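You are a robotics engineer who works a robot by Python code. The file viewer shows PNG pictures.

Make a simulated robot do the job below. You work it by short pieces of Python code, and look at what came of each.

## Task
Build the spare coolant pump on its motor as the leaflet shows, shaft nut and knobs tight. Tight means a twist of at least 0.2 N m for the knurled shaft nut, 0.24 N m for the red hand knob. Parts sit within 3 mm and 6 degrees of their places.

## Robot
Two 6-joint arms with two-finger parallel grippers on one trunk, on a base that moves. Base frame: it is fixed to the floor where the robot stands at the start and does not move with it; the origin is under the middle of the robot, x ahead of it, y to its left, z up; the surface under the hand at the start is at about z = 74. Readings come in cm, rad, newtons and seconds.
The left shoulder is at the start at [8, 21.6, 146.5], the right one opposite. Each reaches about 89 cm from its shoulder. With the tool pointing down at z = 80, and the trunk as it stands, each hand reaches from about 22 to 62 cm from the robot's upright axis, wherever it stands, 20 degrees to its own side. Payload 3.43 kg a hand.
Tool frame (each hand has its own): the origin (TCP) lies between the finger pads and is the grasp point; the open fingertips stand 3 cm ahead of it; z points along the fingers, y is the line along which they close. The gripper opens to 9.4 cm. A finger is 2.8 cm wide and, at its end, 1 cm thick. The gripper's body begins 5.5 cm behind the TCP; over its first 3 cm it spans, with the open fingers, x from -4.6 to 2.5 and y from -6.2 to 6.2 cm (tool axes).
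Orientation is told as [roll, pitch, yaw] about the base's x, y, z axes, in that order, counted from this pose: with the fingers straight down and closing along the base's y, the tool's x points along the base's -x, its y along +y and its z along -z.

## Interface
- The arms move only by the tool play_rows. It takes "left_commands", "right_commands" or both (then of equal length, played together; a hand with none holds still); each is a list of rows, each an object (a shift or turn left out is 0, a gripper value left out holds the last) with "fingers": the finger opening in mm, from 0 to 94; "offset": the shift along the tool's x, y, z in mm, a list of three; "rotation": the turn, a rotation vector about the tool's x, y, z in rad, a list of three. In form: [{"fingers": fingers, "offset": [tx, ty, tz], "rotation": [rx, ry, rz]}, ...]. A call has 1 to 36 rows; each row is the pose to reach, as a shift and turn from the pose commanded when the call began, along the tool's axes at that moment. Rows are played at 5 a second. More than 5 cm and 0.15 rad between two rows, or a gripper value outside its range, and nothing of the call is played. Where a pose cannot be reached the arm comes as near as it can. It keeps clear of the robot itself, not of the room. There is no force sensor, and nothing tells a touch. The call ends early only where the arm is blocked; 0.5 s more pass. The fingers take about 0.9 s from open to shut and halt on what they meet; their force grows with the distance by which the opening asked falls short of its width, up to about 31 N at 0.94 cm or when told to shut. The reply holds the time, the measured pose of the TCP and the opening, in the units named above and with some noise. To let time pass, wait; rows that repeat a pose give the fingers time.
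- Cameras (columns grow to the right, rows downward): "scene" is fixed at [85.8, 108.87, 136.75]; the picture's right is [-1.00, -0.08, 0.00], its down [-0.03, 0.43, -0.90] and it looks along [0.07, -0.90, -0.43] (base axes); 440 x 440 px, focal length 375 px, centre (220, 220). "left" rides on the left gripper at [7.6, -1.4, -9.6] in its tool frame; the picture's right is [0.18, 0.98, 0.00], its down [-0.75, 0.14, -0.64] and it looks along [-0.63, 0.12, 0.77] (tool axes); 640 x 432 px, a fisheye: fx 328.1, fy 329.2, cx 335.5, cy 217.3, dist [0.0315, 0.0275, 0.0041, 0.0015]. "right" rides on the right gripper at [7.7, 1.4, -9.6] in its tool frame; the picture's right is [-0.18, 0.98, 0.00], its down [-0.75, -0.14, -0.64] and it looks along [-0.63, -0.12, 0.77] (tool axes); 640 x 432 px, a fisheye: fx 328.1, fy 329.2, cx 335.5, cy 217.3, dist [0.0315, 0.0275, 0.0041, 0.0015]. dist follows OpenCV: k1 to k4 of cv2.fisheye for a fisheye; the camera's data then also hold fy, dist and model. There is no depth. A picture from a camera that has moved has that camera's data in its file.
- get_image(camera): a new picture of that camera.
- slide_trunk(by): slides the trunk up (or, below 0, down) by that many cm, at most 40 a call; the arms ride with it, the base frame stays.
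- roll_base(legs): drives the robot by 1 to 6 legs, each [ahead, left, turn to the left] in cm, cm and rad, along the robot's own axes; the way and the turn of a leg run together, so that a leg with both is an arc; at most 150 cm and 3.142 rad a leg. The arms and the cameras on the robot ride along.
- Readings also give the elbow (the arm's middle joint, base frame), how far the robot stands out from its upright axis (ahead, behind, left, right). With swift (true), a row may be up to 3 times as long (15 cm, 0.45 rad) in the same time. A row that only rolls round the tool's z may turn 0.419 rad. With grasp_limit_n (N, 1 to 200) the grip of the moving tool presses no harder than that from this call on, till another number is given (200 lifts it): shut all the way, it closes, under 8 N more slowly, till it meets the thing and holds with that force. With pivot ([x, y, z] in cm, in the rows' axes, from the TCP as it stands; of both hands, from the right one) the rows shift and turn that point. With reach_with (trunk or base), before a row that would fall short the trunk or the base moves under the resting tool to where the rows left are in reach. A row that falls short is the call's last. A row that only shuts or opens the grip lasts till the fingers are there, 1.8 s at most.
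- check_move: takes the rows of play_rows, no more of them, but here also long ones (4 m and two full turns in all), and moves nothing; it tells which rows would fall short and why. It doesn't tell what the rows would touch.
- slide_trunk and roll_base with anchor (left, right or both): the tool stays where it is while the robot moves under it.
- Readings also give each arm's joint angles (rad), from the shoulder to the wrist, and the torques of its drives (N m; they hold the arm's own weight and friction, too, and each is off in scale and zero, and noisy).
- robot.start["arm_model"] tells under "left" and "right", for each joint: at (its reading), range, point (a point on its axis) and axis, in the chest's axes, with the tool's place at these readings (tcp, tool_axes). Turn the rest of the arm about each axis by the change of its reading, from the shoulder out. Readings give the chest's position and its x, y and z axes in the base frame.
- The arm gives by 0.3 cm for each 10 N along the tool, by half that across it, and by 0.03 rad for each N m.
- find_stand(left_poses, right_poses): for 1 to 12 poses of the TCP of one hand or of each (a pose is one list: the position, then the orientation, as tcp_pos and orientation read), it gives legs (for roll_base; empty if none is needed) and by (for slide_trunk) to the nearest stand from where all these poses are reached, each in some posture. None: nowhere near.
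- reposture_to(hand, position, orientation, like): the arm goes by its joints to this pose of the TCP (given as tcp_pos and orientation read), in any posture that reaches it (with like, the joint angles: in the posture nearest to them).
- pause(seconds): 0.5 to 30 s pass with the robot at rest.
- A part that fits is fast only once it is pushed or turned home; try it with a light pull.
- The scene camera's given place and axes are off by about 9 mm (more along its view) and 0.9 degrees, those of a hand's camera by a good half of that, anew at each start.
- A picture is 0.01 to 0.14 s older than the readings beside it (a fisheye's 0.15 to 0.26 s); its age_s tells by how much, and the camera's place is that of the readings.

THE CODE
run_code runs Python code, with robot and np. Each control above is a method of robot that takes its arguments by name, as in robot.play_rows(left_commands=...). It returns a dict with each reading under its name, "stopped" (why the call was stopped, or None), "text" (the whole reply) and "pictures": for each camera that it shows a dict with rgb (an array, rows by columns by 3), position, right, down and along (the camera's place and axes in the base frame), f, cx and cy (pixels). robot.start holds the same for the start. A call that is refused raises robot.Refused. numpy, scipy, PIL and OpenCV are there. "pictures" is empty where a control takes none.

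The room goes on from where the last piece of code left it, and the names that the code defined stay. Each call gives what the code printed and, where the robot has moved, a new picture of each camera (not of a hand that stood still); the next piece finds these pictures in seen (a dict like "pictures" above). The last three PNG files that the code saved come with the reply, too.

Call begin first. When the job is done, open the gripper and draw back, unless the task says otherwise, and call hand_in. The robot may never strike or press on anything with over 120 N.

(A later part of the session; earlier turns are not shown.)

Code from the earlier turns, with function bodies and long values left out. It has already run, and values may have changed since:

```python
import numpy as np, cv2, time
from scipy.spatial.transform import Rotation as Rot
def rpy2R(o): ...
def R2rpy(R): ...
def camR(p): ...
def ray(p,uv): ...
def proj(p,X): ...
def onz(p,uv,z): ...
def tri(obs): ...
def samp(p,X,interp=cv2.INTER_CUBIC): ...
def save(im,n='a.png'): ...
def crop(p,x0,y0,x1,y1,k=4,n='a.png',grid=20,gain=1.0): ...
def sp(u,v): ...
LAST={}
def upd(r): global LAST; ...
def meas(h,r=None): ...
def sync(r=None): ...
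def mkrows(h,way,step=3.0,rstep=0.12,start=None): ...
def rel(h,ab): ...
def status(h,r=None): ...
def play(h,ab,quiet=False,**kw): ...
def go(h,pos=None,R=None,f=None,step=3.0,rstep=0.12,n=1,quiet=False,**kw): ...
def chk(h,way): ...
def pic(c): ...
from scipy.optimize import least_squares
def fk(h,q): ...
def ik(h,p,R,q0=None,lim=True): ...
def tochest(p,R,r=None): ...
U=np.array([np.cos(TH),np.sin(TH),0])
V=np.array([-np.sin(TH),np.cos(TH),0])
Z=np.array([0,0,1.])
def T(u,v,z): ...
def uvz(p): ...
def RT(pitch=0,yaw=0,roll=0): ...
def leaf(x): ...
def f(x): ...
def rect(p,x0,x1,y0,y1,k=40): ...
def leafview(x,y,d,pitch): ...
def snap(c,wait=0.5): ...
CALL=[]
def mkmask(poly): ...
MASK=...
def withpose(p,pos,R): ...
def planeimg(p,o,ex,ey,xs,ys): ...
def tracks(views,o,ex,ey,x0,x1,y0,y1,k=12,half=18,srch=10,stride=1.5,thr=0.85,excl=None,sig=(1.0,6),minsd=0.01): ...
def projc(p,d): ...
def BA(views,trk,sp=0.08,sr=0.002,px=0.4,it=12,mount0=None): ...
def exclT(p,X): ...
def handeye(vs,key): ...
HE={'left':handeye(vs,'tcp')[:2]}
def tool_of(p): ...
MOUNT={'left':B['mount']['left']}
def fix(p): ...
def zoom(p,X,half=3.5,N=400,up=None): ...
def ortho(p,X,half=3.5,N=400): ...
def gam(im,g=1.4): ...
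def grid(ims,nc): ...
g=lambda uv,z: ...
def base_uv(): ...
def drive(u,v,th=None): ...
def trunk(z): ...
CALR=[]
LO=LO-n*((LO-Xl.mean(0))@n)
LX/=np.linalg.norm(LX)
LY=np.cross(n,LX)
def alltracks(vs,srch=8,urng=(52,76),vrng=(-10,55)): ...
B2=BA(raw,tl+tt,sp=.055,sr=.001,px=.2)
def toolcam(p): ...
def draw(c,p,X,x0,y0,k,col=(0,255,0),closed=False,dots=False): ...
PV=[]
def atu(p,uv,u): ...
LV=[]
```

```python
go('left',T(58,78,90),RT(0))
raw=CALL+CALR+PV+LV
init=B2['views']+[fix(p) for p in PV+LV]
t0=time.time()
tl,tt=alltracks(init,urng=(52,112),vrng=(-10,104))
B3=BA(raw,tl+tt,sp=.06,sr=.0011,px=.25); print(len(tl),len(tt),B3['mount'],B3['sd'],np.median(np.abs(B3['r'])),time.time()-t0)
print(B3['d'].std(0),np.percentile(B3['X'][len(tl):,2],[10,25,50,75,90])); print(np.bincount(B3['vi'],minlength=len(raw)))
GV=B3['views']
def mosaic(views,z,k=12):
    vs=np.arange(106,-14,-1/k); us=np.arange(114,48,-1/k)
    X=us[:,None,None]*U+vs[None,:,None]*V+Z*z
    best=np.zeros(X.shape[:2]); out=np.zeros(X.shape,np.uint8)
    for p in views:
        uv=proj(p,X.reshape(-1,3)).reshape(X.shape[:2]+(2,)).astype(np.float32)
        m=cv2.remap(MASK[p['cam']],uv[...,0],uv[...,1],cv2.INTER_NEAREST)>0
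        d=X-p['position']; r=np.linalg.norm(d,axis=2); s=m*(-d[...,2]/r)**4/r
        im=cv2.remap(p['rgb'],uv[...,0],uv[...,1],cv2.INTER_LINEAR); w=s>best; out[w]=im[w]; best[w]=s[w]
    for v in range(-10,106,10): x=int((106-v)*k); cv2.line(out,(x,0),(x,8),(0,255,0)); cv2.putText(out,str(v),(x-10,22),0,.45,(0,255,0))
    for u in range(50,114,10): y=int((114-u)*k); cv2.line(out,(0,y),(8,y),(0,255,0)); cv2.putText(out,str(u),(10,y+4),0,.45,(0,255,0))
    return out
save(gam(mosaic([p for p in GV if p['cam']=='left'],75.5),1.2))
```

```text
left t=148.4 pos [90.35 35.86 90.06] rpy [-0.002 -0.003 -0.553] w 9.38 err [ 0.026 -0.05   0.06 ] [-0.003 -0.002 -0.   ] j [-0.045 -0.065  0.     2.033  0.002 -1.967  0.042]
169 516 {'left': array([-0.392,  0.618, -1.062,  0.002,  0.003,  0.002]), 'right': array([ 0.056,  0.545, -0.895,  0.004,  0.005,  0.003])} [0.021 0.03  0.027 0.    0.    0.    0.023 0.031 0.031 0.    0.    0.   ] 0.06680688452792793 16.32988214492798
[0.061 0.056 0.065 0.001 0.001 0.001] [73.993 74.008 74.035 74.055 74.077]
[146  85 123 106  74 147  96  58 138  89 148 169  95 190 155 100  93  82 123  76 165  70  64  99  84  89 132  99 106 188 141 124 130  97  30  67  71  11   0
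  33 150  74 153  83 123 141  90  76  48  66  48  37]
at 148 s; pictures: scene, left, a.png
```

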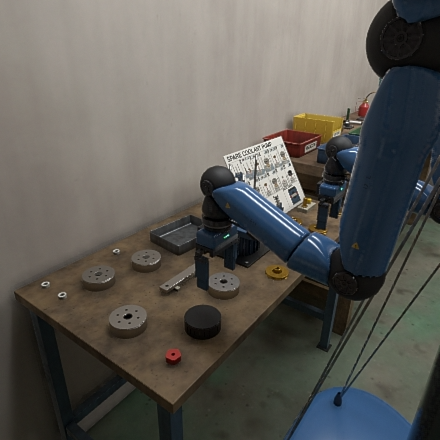

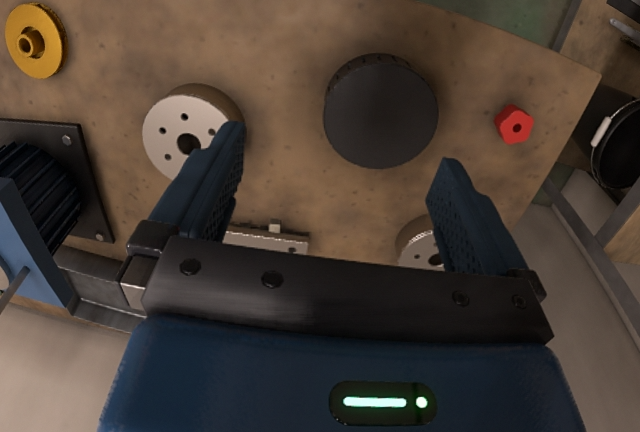

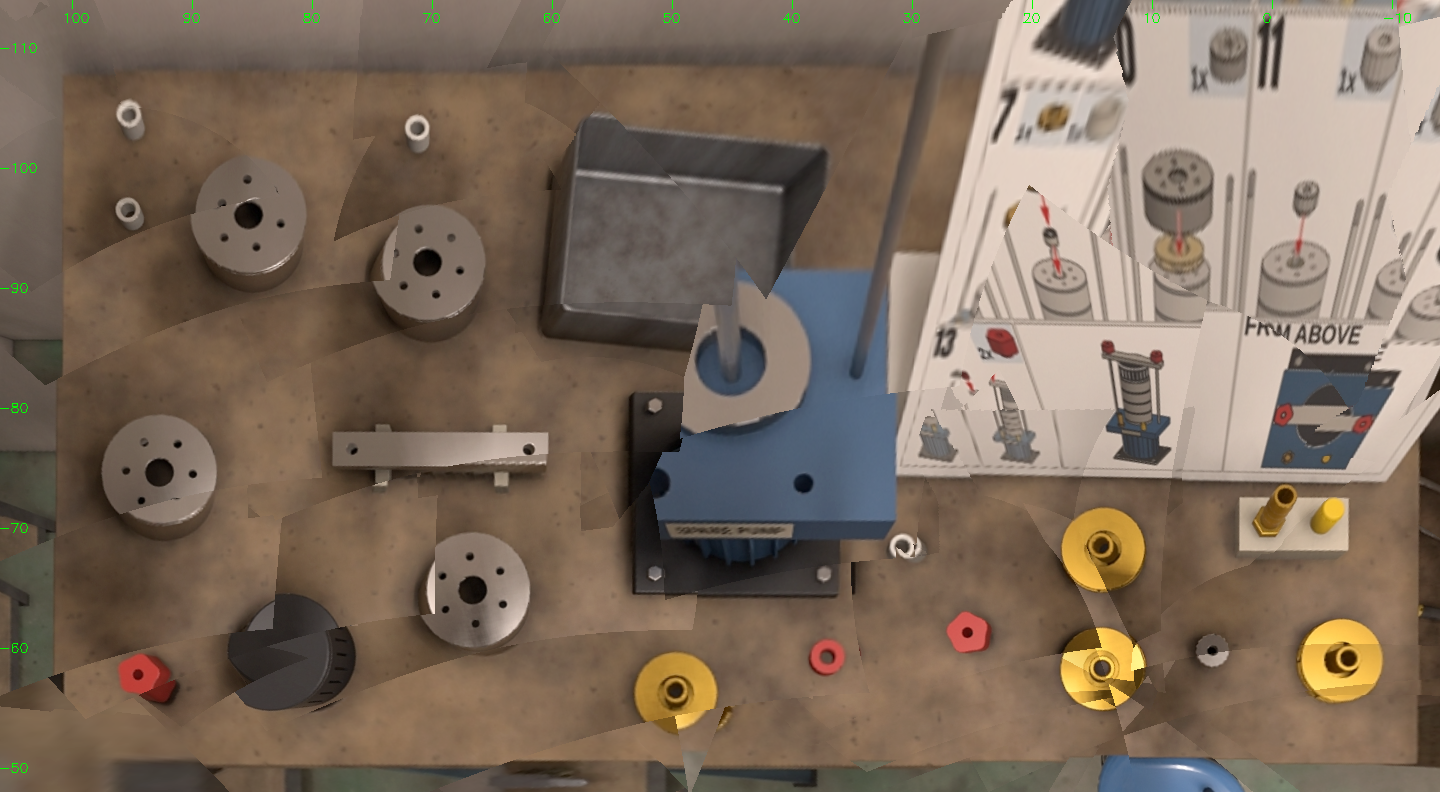

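```python
lib5=r'''
from scipy.ndimage import map_coordinates
def circ(c,r,n=48,a0=0,a1=2*np.pi,ax=None):
    a=np.linspace(a0,a1,n,endpoint=False)
    if ax is None: e1,e2=U,V
    else:
        ax=np.array(ax,float); ax/=np.linalg.norm(ax); e1=np.cross(ax,[.3,.9,.1]); e1/=np.linalg.norm(e1); e2=np.cross(ax,e1)
    return np.array(c)+r*(np.cos(a)[:,None]*e1+np.sin(a)[:,None]*e2), -np.sin(a)[:,None]*e1+np.cos(a)[:,None]*e2
def sil(p,a,b,r,n=12):
    a=np.array(a,float); b=np.array(b,float); ax=(b-a)/np.linalg.norm(b-a); d=p['position']-a; d=d-ax*(d@ax); D=np.linalg.norm(d); d/=D; s=np.cross(ax,d)
    t=np.linspace(0,1,n)[:,None]; c=r/D; sn=np.sqrt(1-c*c)
    return np.vstack([a+(b-a)*t+r*(c*d+g*sn*s) for g in(-1,1)]),np.tile(ax,(2*n,1))
def seg(a,b,n=12):
    a=np.array(a,float); b=np.array(b,float); return a+(b-a)*np.linspace(0,1,n)[:,None],np.tile((b-a)/np.linalg.norm(b-a),(n,1))
def cat(*cs): return np.vstack([c[0] for c in cs]),np.vstack([c[1] for c in cs])
def edges(p,X,Tn,srch,ming=4,usemask=True):
    uv=proj(p,X); t=proj(p,X+.01*Tn)-uv; t/=np.linalg.norm(t,axis=1)[:,None]+1e-12; n=np.c_[-t[:,1],t[:,0]]
    s=np.arange(-srch-1,srch+1.01,.25)
    if 'fl' not in p: p['fl']=cv2.GaussianBlur(p['rgb'].astype(np.float32),(0,0),.6)
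    prof=0
    for o in(-1,0,1):
        q=(uv[:,None,:]+s[None,:,None]*n[:,None,:]+o*t[:,None,:]*.8).astype(np.float32)
        prof=prof+cv2.remap(p['fl'],q[...,0],q[...,1],cv2.INTER_CUBIC)/3
    g=np.linalg.norm(prof[:,4:]-prof[:,:-4],axis=2); ss=s[2:-2]
    gw=g*np.exp(-.5*(ss/(srch*.9))**2)
    i=gw.argmax(1); ar=np.arange(len(i))
    for _ in range(4):
        i=np.clip(i,1,len(ss)-2); i=i+(g[ar,i+1]>g[ar,i]).astype(int)-(g[ar,i-1]>g[ar,i]).astype(int)
    ok=(i>0)&(i<len(ss)-1); i=np.clip(i,1,len(ss)-2)
    a,b,c=g[ar,i-1],g[ar,i],g[ar,i+1]; d=ss[i]+.25*np.clip((a-c)/(2*(a-2*b+c)-1e-9),-1,1)
    ok&=(b>ming)&(uv[:,0]>3)&(uv[:,0]<p['rgb'].shape[1]-4)&(uv[:,1]>3)&(uv[:,1]<p['rgb'].shape[0]-4)
    if usemask:
        m=p.get('mask',MASK.get(p['cam']))
        if m is not None: ok&=m[np.clip(uv[:,1].astype(int),0,431),np.clip(uv[:,0].astype(int),0,639)]>0
    return uv+n*d[:,None],n,ok
def fitm(views,fn,x0,srchs=(5,3,2,1.5),ming=6,prior=None,usemask=True,fs=.3):
    x=np.array(x0,float); x0=x.copy()
    for sr in srchs:
        E=[edges(p,*fn(x,p),sr,ming,usemask) for p in views]
        def f(x):
            r=[(((proj(p,fn(x,p)[0])-e)*n).sum(1))[ok] for p,(e,n,ok) in zip(views,E)]
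            if prior is not None: r.append((x-x0)/np.array(prior)*.1)
            return np.concatenate(r)
        s=least_squares(f,x,loss='cauchy',f_scale=max(fs,sr/5),x_scale=.1); x=s.x
    return x,np.median(np.abs(s.fun)),len(s.fun)
def seeing(views,X,r=0,maxd=32):
    out=[]
    for p in views:
        if np.linalg.norm(p['position']-X)>maxd: continue
        uv=proj(p,np.vstack([circ(X,r,8)[0],X])).astype(int)
        ins=(uv[:,0]>3)&(uv[:,0]<636)&(uv[:,1]>3)&(uv[:,1]<428)
        if ins.mean()>.7 and (MASK[p['cam']][uv[ins,1],uv[ins,0]]>0).mean()>.7: out.append(p)
    return out
def zoomd(p,X,curves=(),half=3.5,N=400,g=1.2,dots=True):
    X=np.array(X,float); d=X-p['position']; D=np.linalg.norm(d); d/=D
    up=Z if abs(d@Z)<.97 else U
    ex=np.cross(d,up); ex/=np.linalg.norm(ex); ey=np.cross(d,ex); s=np.linspace(-half,half,N)
    im=np.ascontiguousarray(gam(samp(p,X+s[None,:,None]*ex+s[:,None,None]*ey),g))
    cols=[(0,255,0),(255,0,255),(0,255,255),(255,255,0)]
    for k,c in enumerate(curves):
        c=np.atleast_2d(c[0] if isinstance(c,tuple) else c); w=c-p['position']; w=w*(D/(w@d))[:,None]-d*D
        for a,b in zip((w@ex+half)/(2*half)*(N-1),(w@ey+half)/(2*half)*(N-1)):
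            if abs(a)<1e4 and abs(b)<1e4: cv2.circle(im,(int(a*16),int(b*16)),14,cols[k%4],-1,cv2.LINE_AA,4)
    return im
'''
open('lib5.py','w').write(lib5); exec(lib5)
for c in('left','right'):
    MOUNT[c]=B3['mount'][c]; HE[c]=handeye([p for p in GV if p['cam']==c],'tcp')[:2]; print(HE[c][0])
GL=[p for p in GV if p['cam']=='left']
cf=lambda x,p: circ(T(*x[:3]),x[3])
ims=[];PARTS={}
for n,x0 in [('ch1',(64.5,66.5,77.2,4.1)),('ch2',(73.8,92.3,77.2,4.1)),('ch3',(91,70.3,77.2,4.1)),('ch4',(95.2,85.2,77.2,4.1)),('cap',(59.3,81.7,77.4,4.1)),('impA',(58.8,-5.6,75.2,3.35)),('impB',(58.2,14.2,75.2,3.35)),('impC',(68.5,14.2,75.2,3.35)),('impD',(56.4,49.7,75.2,3.35)),('nut',(59.8,5,76,1.3)),('seal',(59.4,37,74.8,1.4)),('sp1',(68.6,30.7,75.2,1)),('sp2',(96.5,95.3,75.2,1)),('sp3',(104.5,95.3,75.2,1)),('sp4',(103.2,71.2,75.2,1))]:
    vs=seeing(GL,T(*x0[:3]),x0[3],36)
    x,e,k=fitm(vs,cf,x0,(7,5,3,2,1.5)); PARTS[n]=x; print(n,x,round(e,2),k,len(vs))
    p=min(vs,key=lambda p:np.linalg.norm(p['position']-T(*x[:3]))); ims.append(zoomd(p,T(*x[:3]),[cf(x,p)],x[3]*1.5,320))
save(grid(ims,5))
```

```text
[  7.821  -1.73  -10.819]
[  7.777   1.489 -10.683]
ch1 [64.365 66.374 77.019  4.461] 0.21 96 2
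ch2 [169.539 103.932 -54.233  29.907] 0.17 47 1
ch3 [91.08  70.266 76.994  4.479] 0.22 141 3
ch4 [94.872 85.116 77.003  4.487] 0.23 118 3
cap [59.483 81.743 77.375  4.484] 0.16 74 2
impA [  71.608 -136.291  -65.7     23.822] 0.12 48 1
impB [58.324 14.231 75.02   3.437] 0.15 223 5
impC [68.478 14.167 74.981  3.451] 0.18 509 11
Traceback (most recent call last):
  File "code28", line 75, in <module>
    x,e,k=fitm(vs,cf,x0,(7,5,3,2,1.5)); PARTS[n]=x; print(n,x,round(e,2),k,len(vs))
          ~~~~^^^^^^^^^^^^^^^^^^^^^^^^
ValueError: need at least one array to concatenate
at 148 s; pictures: none, as the robot has not moved
```

```python
ims=[]
for n,x0 in [('ch1',(64.4,66.4,77,4.48)),('ch2',(73.9,92.3,77,4.48)),('ch3',(91,70.3,77,4.48)),('ch4',(94.9,85.1,77,4.48)),('cap',(59.4,81.7,77.4,4.48)),('impA',(58.8,-5.6,75,3.45)),('impB',(58.3,14.2,75,3.45)),('impC',(68.5,14.2,75,3.45)),('impD',(56.4,49.7,75,3.45)),('nut',(59.8,5,76,1.3)),('seal',(59.4,37,74.8,1.4)),('sp1',(68.6,30.7,75.2,1)),('sp2',(96.5,95.3,75.2,1)),('sp3',(104.5,95.3,75.2,1)),('sp4',(103.2,71.2,75.2,1))]:
    vs=seeing(GV,T(*x0[:3]),x0[3],44)
    x,e,k=fitm(vs,cf,x0,(4,3,2,1.5),prior=(.5,.5,.3,.3)); PARTS[n]=x; print(n,x,round(e,2),k,len(vs))
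    p=min(vs,key=lambda p:np.linalg.norm(p['position']-T(*x[:3]))+(8 if p['cam']=='right' else 0)); ims.append(zoomd(p,T(*x[:3]),[cf(x,p)],x[3]*1.5,320))
save(grid(ims,5))
```

```text
ch1 [64.377 66.363 77.011  4.457] 0.19 234 5
ch2 [74.103 92.466 77.018  4.477] 0.2 92 2
ch3 [91.068 70.262 77.011  4.475] 0.19 184 4
ch4 [94.86  85.106 77.019  4.481] 0.21 155 4
cap [59.483 81.742 77.375  4.484] 0.13 77 2
impA [59.11  -6.077 74.995  3.45 ] 0.16 533 12
impB [58.329 14.231 75.003  3.446] 0.17 481 11
impC [68.484 14.168 74.97   3.459] 0.18 1115 24
impD [56.381 49.662 74.989  3.501] 0.08 52 1
nut [59.818  5.009 75.717  1.342] 0.17 962 20
seal [59.589 36.846 74.758  1.432] 0.15 628 13
sp1 [68.783 30.631 74.95   1.056] 0.14 861 18
sp2 [97.002 95.617 75.002  1.044] 0.13 196 4
sp3 [104.555  95.154  75.352   0.814] 0.42 139 3
sp4 [103.879  71.271  74.92    0.81 ] 0.33 236 5
at 148 s; pictures: a.png
```

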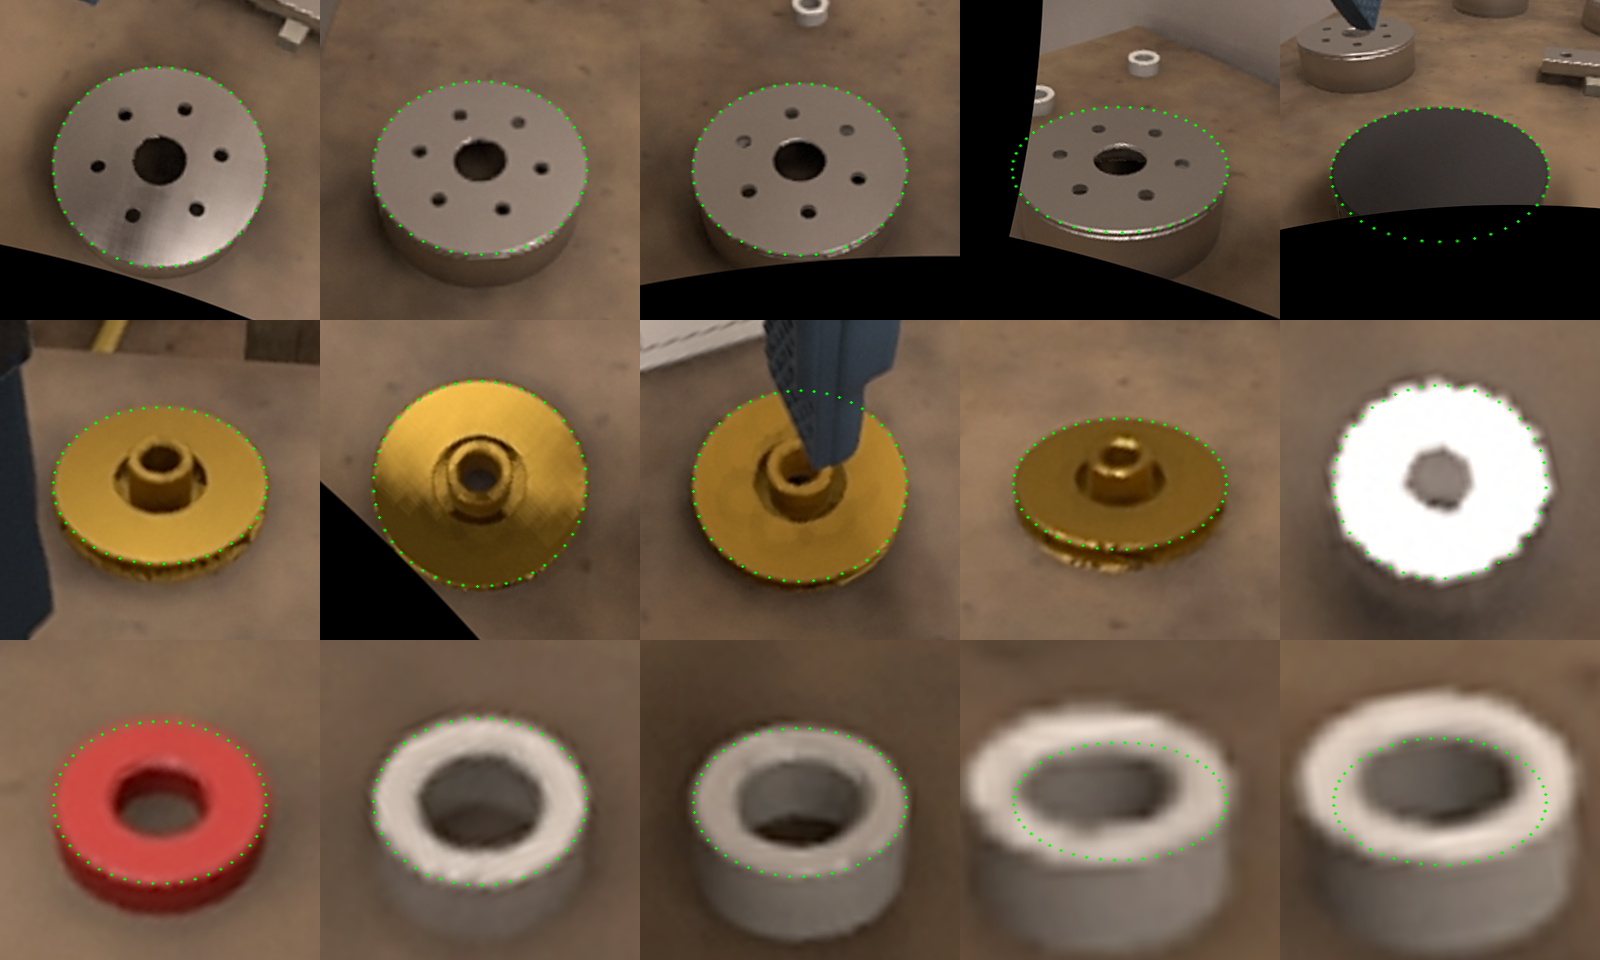

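```python
ims=[]
def fc(n,x0,views=None,maxd=40,srch=(3,2,1.5,1),prior=(.5,.5,.4,.3),show=True,half=None):
    vs=seeing(views or GL,T(*x0[:3]),x0[3],maxd)
    x,e,k=fitm(vs,cf,x0,srch,prior=prior); PARTS[n]=x; print(n,x,round(e,2),k,len(vs))
    p=min(vs,key=lambda p:np.linalg.norm(p['position']-T(*x[:3]))+(8 if p['cam']=='right' else 0))
    if show: ims.append(zoomd(p,T(*x[:3]),[cf(x,p)[0][::2]],half or max(x[3]*1.5,1.6),320))
    return x
fc('sp3',(105,95.4,75,1.04)); fc('sp4',(104.2,71.4,75,1.04))
fc('sp1i',(68.78,30.63,74.95,.63)); fc('seali',(59.59,36.85,74.76,.63)); fc('nuti',(59.82,5.01,75.72,.42))
fc('hubo',(68.48,14.17,76,1.0)); fc('hubi',(68.48,14.17,76,.65)); fc('ch1i',(64.38,66.36,77.3,1.1)); fc('knobi',(61.3,25.3,76.1,.4)); fc('knob2i',(57.8,94.2,76.1,.4))
fc('plughole',(66.42,40.47,86.43,.5)); fc('niphole',(66.43,48.48,86.45,.8)); fc('seato',(73.45,44.42,87.1,4.1));fc('seati',(73.45,44.42,87.1,1.8))
fc('plug',(70.2,-4,77.6,.8)); fc('nip',(70.5,0,79.5,.85)); fc('barL',(76.2,76.3,75.9,.45)); fc('barR',(76.2,61.9,75.9,.45))
save(grid(ims,5))
GP=GV[30:41]
ims=[]
for n,x0,z0,z1 in[('shaft',(73.42,44.42,73.42,44.42,.6),88.5,98.5),('rodL',(73.4,51.62,73.4,51.62,.38),87.5,103.5),('rodR',(73.4,37.22,73.4,37.22,.38),87.5,103.5),('stud',(73.42,44.42,73.42,44.42,.38),99.3,100.5)]:
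    fn=lambda x,p: sil(p,T(x[0],x[1],z0),T(x[2],x[3],z1),x[4],20)
    x,e,k=fitm(GP,fn,x0,(3,2,1.5),ming=4,prior=(.3,)*5); print(n,x,e,k); PARTS[n]=x
for i in(3,4,5,7,8):
    ims.append(zoomd(GP[i],T(73.42,44.42,100),[np.array([T(73.42,44.42,z) for z in(99,100,101)])],1.8,320))
for i in(3,4,5,7,8):
    ims.append(zoomd(GP[i],T(73.42,51.62,104),[np.array([T(73.42,51.62,z) for z in(103,104,105)])],1.8,320))
save(grid(ims,5),'b.png')
```

```text
sp3 [105.218  95.548  74.999   1.046] 0.2 135 3
sp4 [104.096  71.299  74.982   1.044] 0.13 196 4
sp1i [68.793 30.631 74.904  0.626] 0.1 425 9
seali [59.593 36.842 74.722  0.635] 0.15 244 5
nuti [59.813  5.005 75.735  0.441] 0.13 388 8
hubo [68.465 14.167 75.98   1.   ] 0.19 527 11
hubi [68.463 14.172 76.023  0.697] 0.22 517 11
ch1i [64.36  66.36  77.013  1.112] 0.18 244 5
knobi [61.261 25.257 75.976  0.425] 0.1 484 10
knob2i [57.788 94.122 76.05   0.428] 0.12 100 2
plughole [66.352 40.334 86.502  0.508] 0.12 292 6
niphole [66.372 48.331 86.502  0.816] 0.15 380 8
seato [73.368 44.304 87.259  4.499] 0.22 387 10
seati [73.36  44.305 87.3    1.979] 0.16 543 13
plug [70.204 -3.886 77.79   0.78 ] 0.15 327 7
nip [70.255  0.419 79.838  0.646] 0.26 423 10
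barL [76.428 76.507 76.007  0.452] 0.13 292 6
barR [76.39  62.096 75.991  0.445] 0.12 292 6
shaft [73.354 44.315 73.308 44.338  0.594] 0.24788686890503245 333
rodL [73.38  51.528 73.328 51.543  0.378] 0.27099738004758717 311
rodR [73.303 37.135 73.415 37.086  0.37 ] 0.18719518889851072 166
stud [73.273 44.361 73.194 44.341  0.334] 0.2358161664133047 193
at 148 s; pictures: a.png, b.png
```

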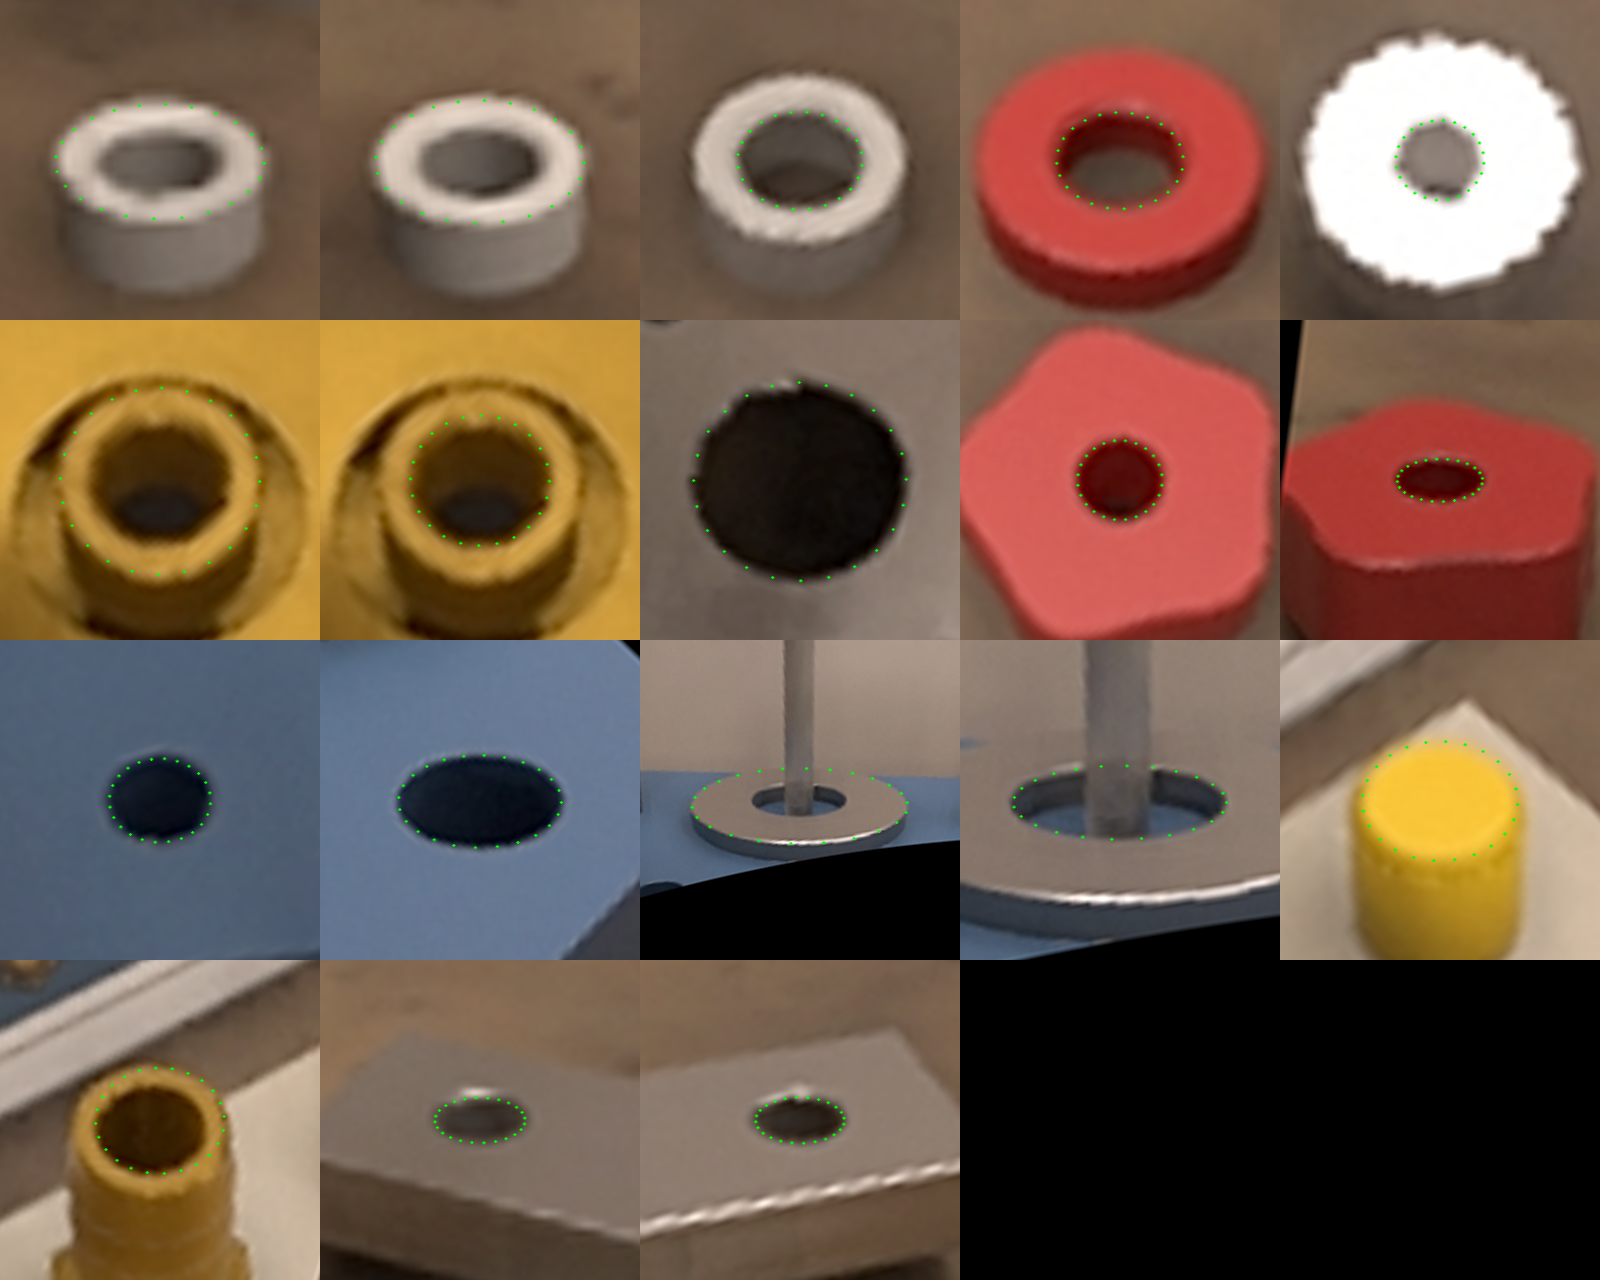

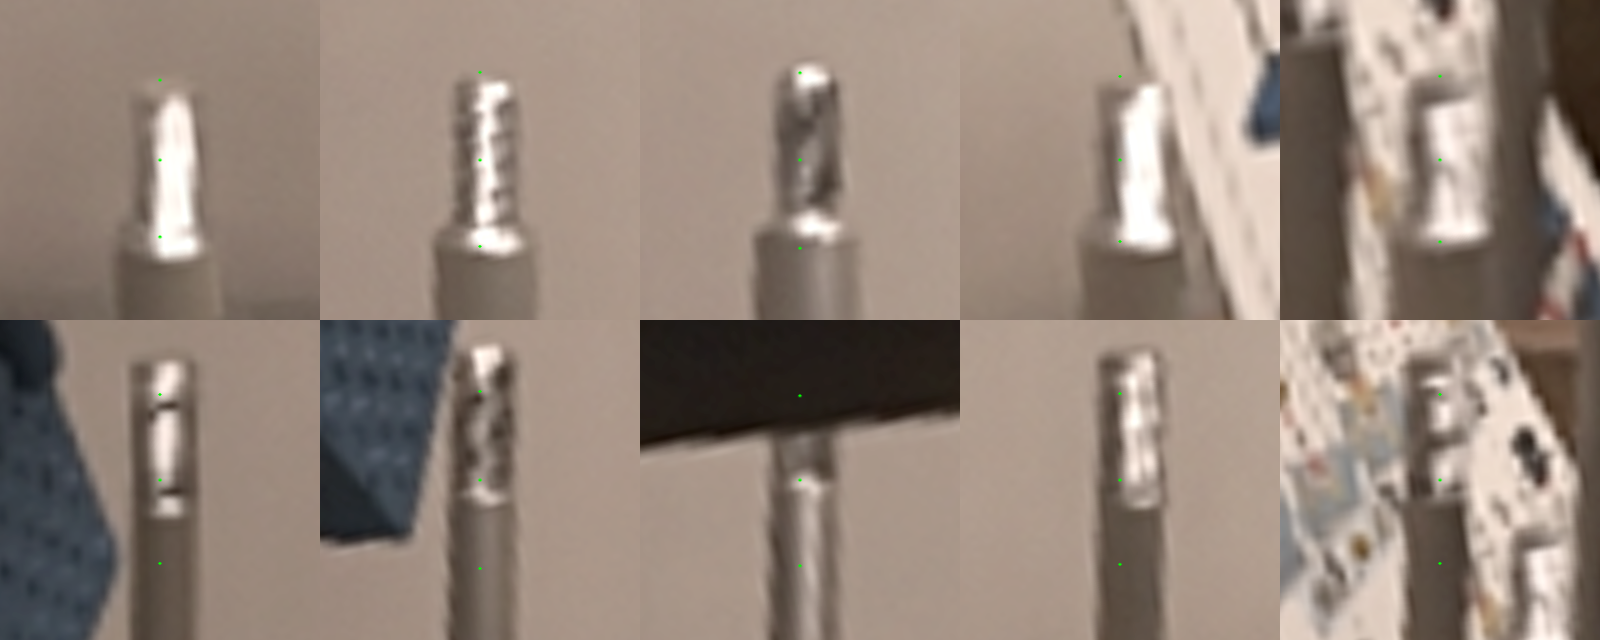

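```python
trunk(148)
def reach(h,p,R):
    q,e=ik(h,*tochest(p,R),LAST[h+'_joint angles']); print(h,q,round(e,3)); return e<.05
reach('left',T(58,70,98),RT(45))
for yaw in(70,80,90): reach('right',T(52,48,103),RT(50,yaw))
chk('right',[(T(52,48,103),RT(50,85))])
```

```text
base (array([ 18.056,  57.716, 147.73 ]), np.float64(-0.5497486756749963))
left [-0.491 -0.44   0.     2.099 -0.411 -0.976  0.599] 0.0
right [ 0.146 -0.411  0.     2.195  0.848 -1.554 -1.275] 0.0
right [ 0.16  -0.331  0.     2.14   0.884 -1.709 -1.375] 0.0
right [ 0.152 -0.252  0.     2.078  0.906 -1.847 -1.465] 0.0
every row is in reach
at 151 s; pictures: scene, right, left
```

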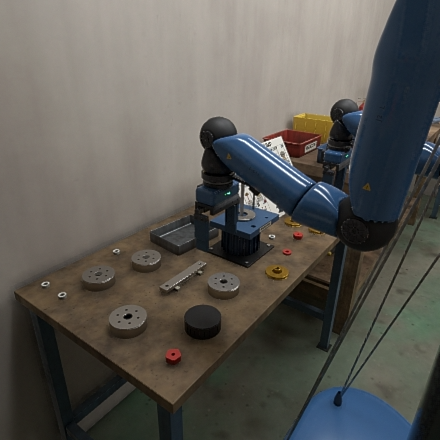

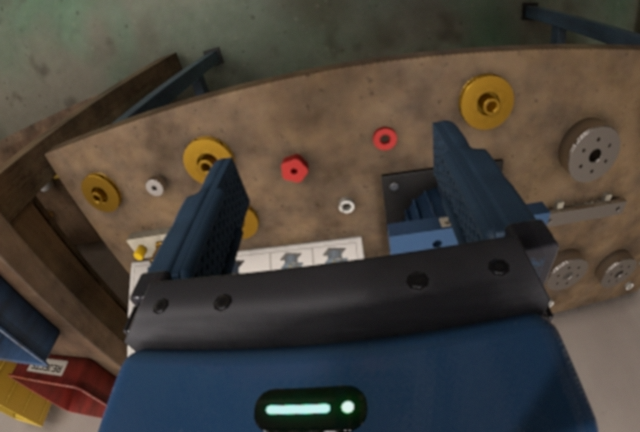

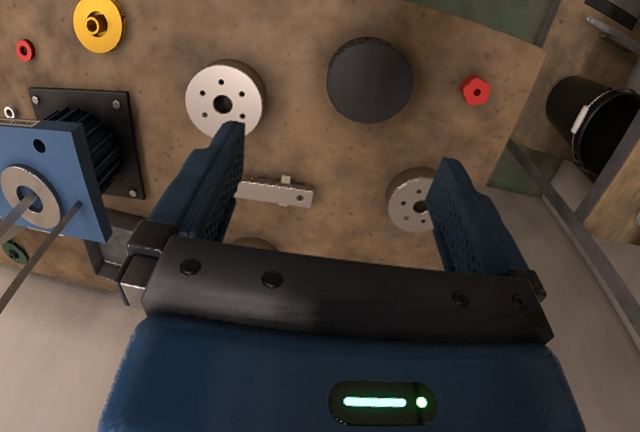

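```python
go('left',T(60,72,92),RT(45))
go('right',T(53,50,106),RT(50,88))
a=fix(snap('right')); l=fix(snap('left',0))
tp,tR=tool_of(l)
def toolplane(p,tp,tR,y,k=40,x0=-9,x1=13,z0=-20,z1=5):
    xs=np.arange(x0,x1,1/k); zs=np.arange(z0,z1,1/k)
    im=np.ascontiguousarray(gam(samp(p,tp+xs[None,:,None]*tR[:,0]+zs[:,None,None]*tR[:,2]+y*tR[:,1]),1.6))
    for x in range(x0+1,x1):
        for z in range(z0+1,z1): cv2.circle(im,(int((x-x0)*k),int((z-z0)*k)),2 if x and z else 3,(0,255,0) if x and z else (255,0,0),-1)
    return im
save(np.hstack([toolplane(a,tp,tR,-5.5),toolplane(a,tp,tR,-2)]))
```

```text
left t=152.5 pos [88.9  29.86 92.14] rpy [ 0.011 -0.779 -0.557] w 9.38 err [0.025 0.106 0.14 ] [0.01  0.001 0.004] j [-0.367 -0.394  0.     1.888 -0.374 -0.784  0.531]
right t=155.9 pos [ 71.32  14.79 106.04] rpy [ 0.005 -0.87   0.98 ] w 9.38 err [-0.043  0.08   0.04 ] [-0.     0.004  0.001] j [ 0.075 -0.23   0.     2.159  0.913 -1.829 -1.314]
at 156 s; pictures: scene, right, left, a.png
```

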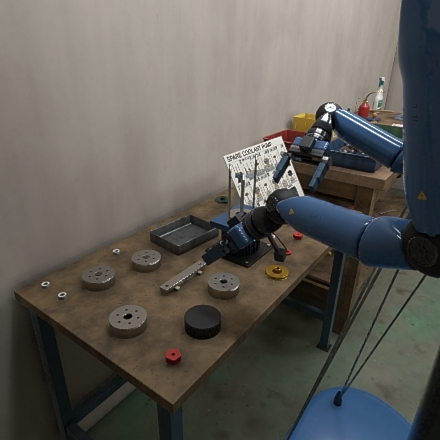

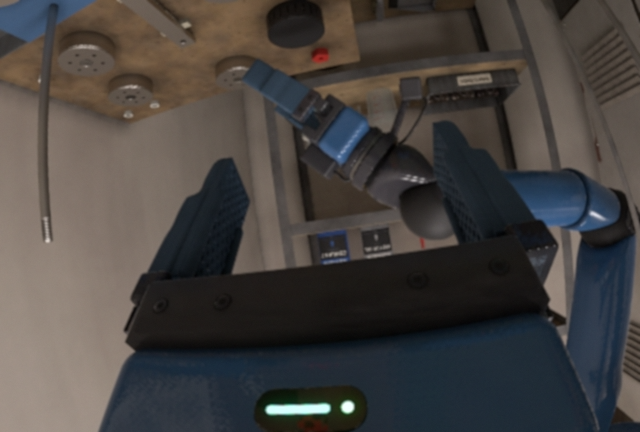

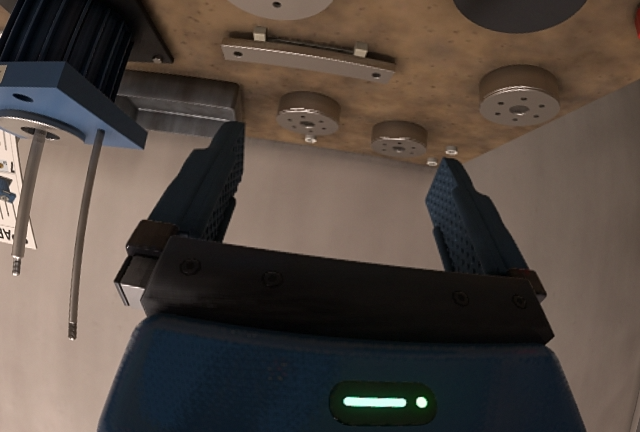

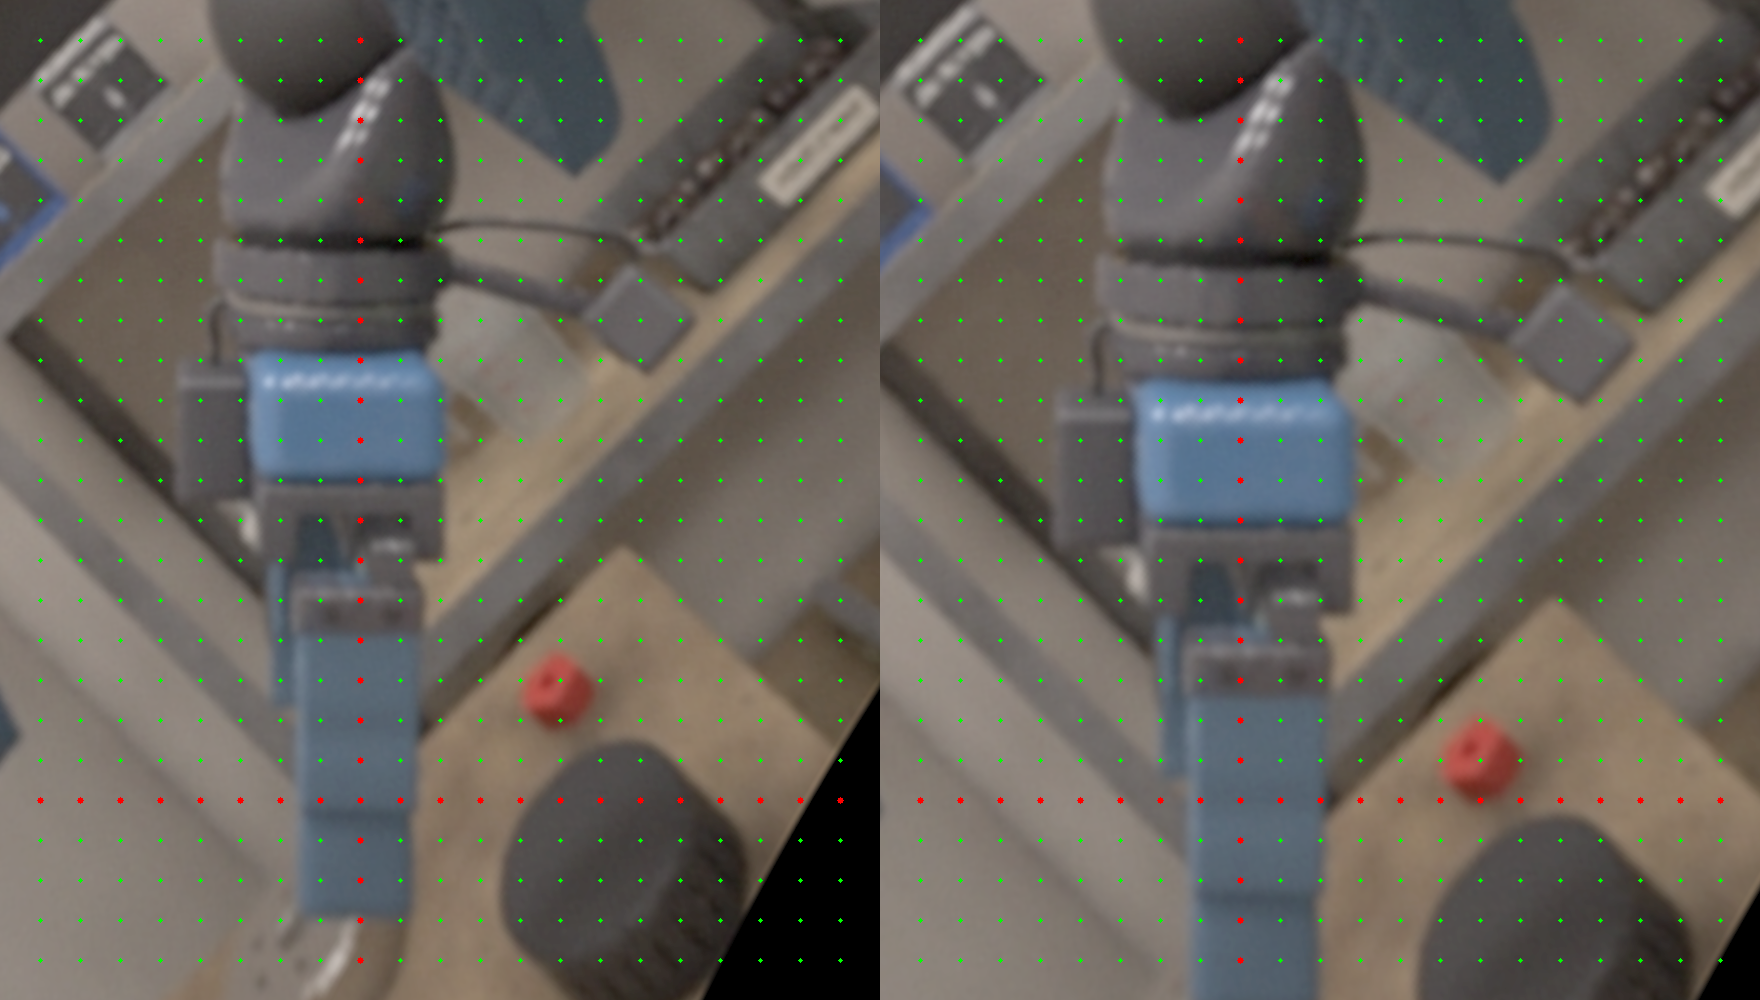

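```python
lib6=r'''
BODY={'left':[(160,232),(522,272),(545,275),(556,340),(590,432),(97,432),(135,320),(113,280),(125,222)],
      'right':[(130,275),(237,266),(456,238),(545,220),(558,250),(552,315),(599,432),(96,432),(126,345)]}
def gripmask(p,w=None,extra=()):
    w=p['w'] if w is None else w
    m=np.full((432,640),255,np.uint8); cv2.fillPoly(m,[np.array(BODY[p['cam']],np.int32)],0); q=toolcam(p)
    for s in(-1,1):
        for z0,z1,t in((0,3,1.05),(-5.5,.6,1.6)):
            pts=[[x,s*(w/2+y),z] for x in(-1.45,1.45) for y in(-.05,t) for z in(z0,z1)]
            cv2.fillConvexPoly(m,cv2.convexHull(proj(q,pts).astype(np.int32)),0)
    for X in extra: cv2.fillConvexPoly(m,cv2.convexHull(proj(p,X).astype(np.int32)),0)
    m=cv2.erode(m,np.ones((7,7),np.uint8)); m[:2]=0;m[-2:]=0;m[:,:2]=0;m[:,-2:]=0
    return m
KM=12
def hp(p,o,ex,ey,xs,ys,excl,sig):
    g,m=planeimg(p,o,ex,ey,xs,ys); X=o+xs[None,:,None]*ex+ys[:,None,None]*ey
    g=np.log(np.maximum(g,0)+10); mm=(m>0).astype(np.float32)
    if excl is not None: mm*=excl(p,X)
    d=X-p['position']; r=np.linalg.norm(d,axis=2); c=np.abs(d@np.cross(ex,ey))/r
    res=328/r*c; mm*=(res>3.5)
    bl=lambda s: cv2.GaussianBlur(g*mm,(0,0),s)/(cv2.GaussianBlur(mm,(0,0),s)+1e-6)
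    return ((bl(sig[0])-bl(sig[1]))*mm).astype(np.float32),mm,res
def mkmap(views,o,ex,ey,xr,yr,excl,sig):
    xs=np.arange(*xr,1/KM); ys=np.arange(*yr,1/KM); G=[];W=[]
    for p in views:
        g,m,res=hp(p,o,ex,ey,xs,ys,excl,sig); G.append(g); W.append((cv2.erode(m,np.ones((7,7),np.uint8))*res**3).astype(np.float32))
    G=np.array(G);W=np.array(W); M=(G*W).sum(0)/(W.sum(0)+1e-6)
    for _ in range(2):
        W2=np.array([w/(1+cv2.GaussianBlur((g-M)**2,(0,0),5)/(.3*cv2.GaussianBlur(M*M,(0,0),5)+1e-5))**2 for g,w in zip(G,W)]); M=(G*W2).sum(0)/(W2.sum(0)+1e-6)
    return dict(M=M.astype(np.float32),ok=W.sum(0)>0,o=o,ex=ex,ey=ey,xs=xs,ys=ys,excl=excl,sig=sig)
def matchmap(p,mp,half=15,srch=7,stride=14,thr=.8):
    g,m,res=hp(p,mp['o'],mp['ex'],mp['ey'],mp['xs'],mp['ys'],mp['excl'],mp['sig']); b=half+srch
    ok=cv2.erode((m*mp['ok']).astype(np.uint8),np.ones((2*half+5,2*half+5),np.uint8)); Xs=[];Us=[]
    for j in range(b,g.shape[0]-b-1,stride):
        for i in range(b,g.shape[1]-b-1,stride):
            if not ok[j,i]: continue
            t=mp['M'][j-half:j+half+1,i-half:i+half+1]
            gx,gy=np.gradient(t); ev=np.linalg.eigvalsh([[np.mean(gx*gx),np.mean(gx*gy)],[np.mean(gx*gy),np.mean(gy*gy)]])
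            if t.std()<.008 or ev[0]<.2*ev[1]: continue
            c=cv2.matchTemplate(g[j-b:j+b+1,i-b:i+b+1],t,cv2.TM_CCOEFF_NORMED); y,x=np.unravel_index(c.argmax(),c.shape)
            if c[y,x]<thr or x in(0,2*srch) or y in(0,2*srch): continue
            gg=np.array([(c[y,x+1]-c[y,x-1])/2,(c[y+1,x]-c[y-1,x])/2]); hxy=(c[y+1,x+1]+c[y-1,x-1]-c[y+1,x-1]-c[y-1,x+1])/4
            d=-np.linalg.solve([[c[y,x+1]+c[y,x-1]-2*c[y,x],hxy],[hxy,c[y+1,x]+c[y-1,x]-2*c[y,x]]],gg)
            if np.abs(d).max()>1: continue
            X=mp['o']+mp['xs'][i]*mp['ex']+mp['ys'][j]*mp['ey']; Xs.append(X); Us.append(X+mp['ex']*(x-srch+d[0])/KM+mp['ey']*(y-srch+d[1])/KM)
    if not Xs: return np.zeros((0,3)),np.zeros((0,2))
    return np.array(Xs),proj(p,np.array(Us))
def pert(p,x): return withpose(p,p['position']+x[:3],Rot.from_rotvec(x[3:6]).as_matrix()@camR(p))
def localize(p,curves=None,verbose=False,esig=.5):
    """p: mount-fixed picture with mask"""
    ms=[matchmap(p,mp) for mp in MAPS]; X=np.vstack([m[0] for m in ms]); uv=np.vstack([m[1] for m in ms])
    pr=np.array([.06]*3+[.0012]*3); x=np.zeros(6); ne=0
    for sr in ((None,3,2,1.5) if curves else (None,)):
        q=pert(p,x)
        if sr:
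            C=curves(q); e,n,ok=edges(q,*C,sr,5); ne=ok.sum()
        def f(x):
            q=pert(p,x); r=[]
            if len(X): r.append((proj(q,X)-uv).ravel()/.25)
            if sr: r.append((((proj(q,C[0])-e)*n).sum(1))[ok]/esig)
            r=np.concatenate(r) if r else np.zeros(0)
            return np.r_[np.sign(r)*np.sqrt(np.log1p(r*r)),x/pr]
        s=least_squares(f,x,x_scale=pr); x=s.x
    q=pert(p,x); q['sd']=np.sqrt(np.diag(np.linalg.inv(s.jac.T@s.jac))); q['npts']=(len(ms[0][0]),len(ms[1][0]),int(ne))
    if verbose: print('loc',q['npts'],'d',uvz(x[:3]),x[3:]*1000,'sd',q['sd'][:3],'res',np.median(np.abs(proj(q,X)-uv)) if len(X) else None)
    return q
def look(h='left',curves=None,extra=None,wait=.5,verbose=False):
    p=fix(snap(h,wait)); p['mask']=gripmask(p)
    if extra is not None:
        tp,tR=tool_of(p); p['mask2']=p['mask']; p['mask']=gripmask(p,extra=[tp+extra@tR.T])
    q=localize(p,curves,verbose)
    if extra is not None: q['mask']=p['mask2']
    return q
'''
open('lib6.py','w').write(lib6); exec(lib6)
t0=time.time()
cnt=np.bincount(B3['vi'],minlength=len(GV)); good=[p for p,c in zip(GV,cnt) if c>30]
MAPS=[mkmap(good,T(0,0,74.03),U,V,(51,109),(-12,101),exclT,(1.5,8)),mkmap(good,LO,LX,LY,(0,42),(0,30),None,(1.5,6))]
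print(time.time()-t0)
save(np.clip(128+MAPS[0]['M'].T[::-1,::-1]*900,0,255).astype(np.uint8),'a.png')
save(np.clip(128+MAPS[1]['M'][::-1]*200,0,255).astype(np.uint8),'b.png')
t0=time.time()
for i in(0,5,32,33,44):
    p=fix(raw[i]); p['mask']=gripmask(p); q=localize(p,verbose=True); print(uvz(q['position']-GV[i]['position']))
print(time.time()-t0)
```

```text
17.355005741119385
loc (244, 75, 0) d [ 0.04  -0.037 -0.016] [ 0.681 -0.85   0.597] sd [0.008 0.007 0.005] res 0.06953179357644501
[ 0.002 -0.014  0.   ]
loc (193, 200, 0) d [-0.092  0.003 -0.076] [ 0.383  0.254 -1.602] sd [0.009 0.01  0.007] res 0.06658634333836488
[-0.019  0.022 -0.009]
loc (127, 314, 0) d [-0.063  0.039 -0.077] [ 0.239  1.238 -0.134] sd [0.009 0.009 0.008] res 0.06562639919852131
[-0.004 -0.024  0.021]
loc (90, 355, 0) d [ 0.041 -0.042  0.148] [-0.507  0.837 -1.866] sd [0.013 0.01  0.013] res 0.05372944231048393
[0.014 0.001 0.033]
loc (269, 0, 0) d [ 0.014  0.014 -0.1  ] [ 0.225 -0.716 -0.381] sd [0.01  0.01  0.012] res 0.06700991707664627
[-0.012  0.008 -0.012]
1.995659589767456
at 156 s; pictures: a.png, b.png
```

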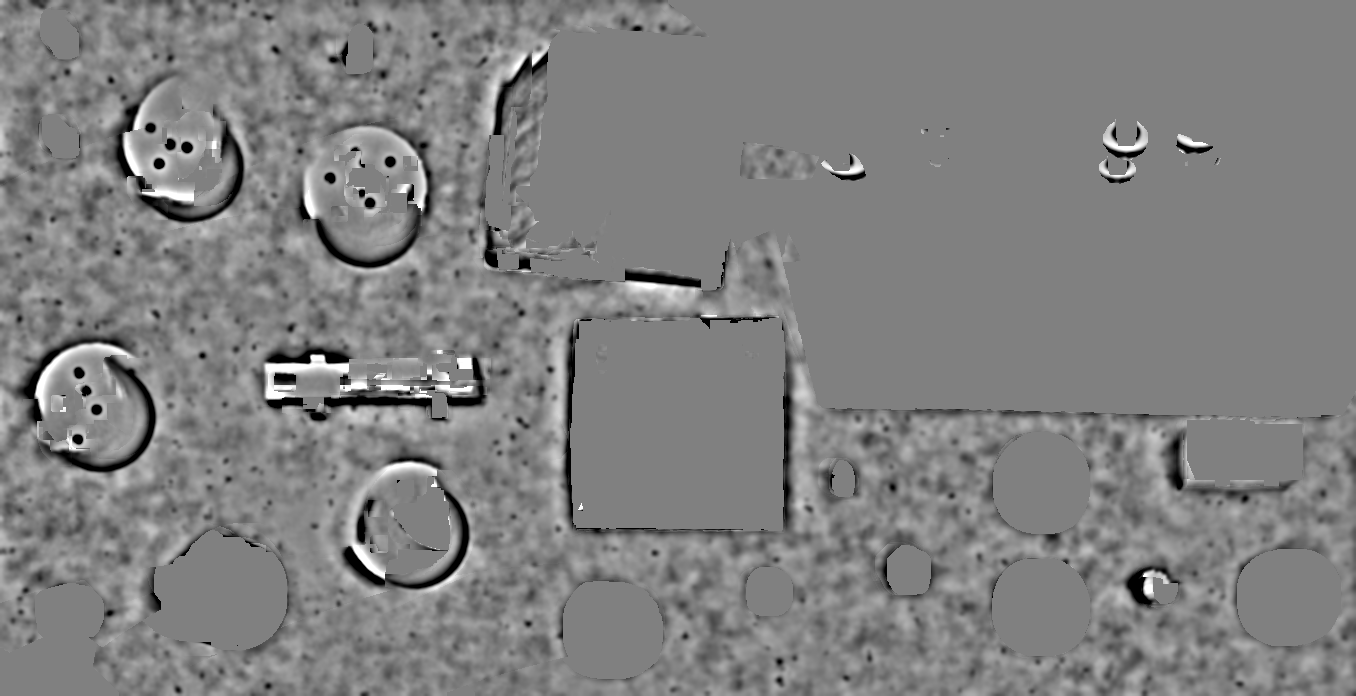

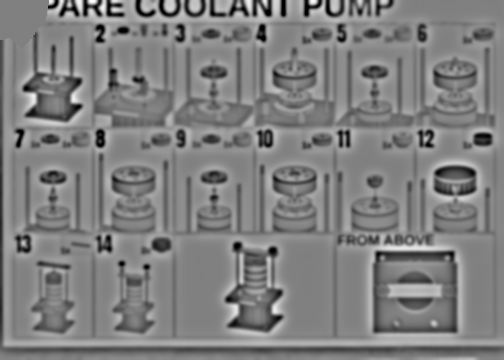

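```python
mp=MAPS[0]; uu,vv=np.meshgrid(mp['xs'],mp['ys'])
bad=((uu>75)&(vv<62))|((uu>72.5)&(uu<80.5)&(vv>59)&(vv<80))
for n in('ch1','ch2','ch3','ch4'):
    for du in(0,2,4): bad|=np.hypot(uu-PARTS[n][0]-du*(n!='ch1' or du<3),vv-PARTS[n][1])<6
bad|=np.hypot(uu-59.8,vv-5)<2.6
mp['ok']&=~bad
go('right',T(44,30,101),RT(5))
go('left',T(54,78,104),RT(42))
drive(14,24)
trunk(138)
```

```text
right t=159.2 pos [ 59.11   6.64 102.68] rpy [ 0.152 -0.337 -0.091] w 9.38 err [5.911 4.222 1.68 ] [ 0.063 -0.286  0.491] j [ 0.316 -0.497  0.     2.429  0.351 -1.784 -0.702]
left t=160.7 pos [ 87.    38.06 104.26] rpy [ 0.003 -0.731 -0.557] w 9.38 err [0.08  0.049 0.26 ] [ 0.003  0.001 -0.002] j [-0.094 -0.599  0.     2.402 -0.068 -1.077  0.098]
base (array([ 14.055,  23.894, 147.68 ]), np.float64(-0.5566276212854702)) [39.1, 39.7, 32.1, 32.2]
base (array([ 13.863,  24.033, 138.   ]), np.float64(-0.5565747905876258))
at 166 s; pictures: scene, right, left
```

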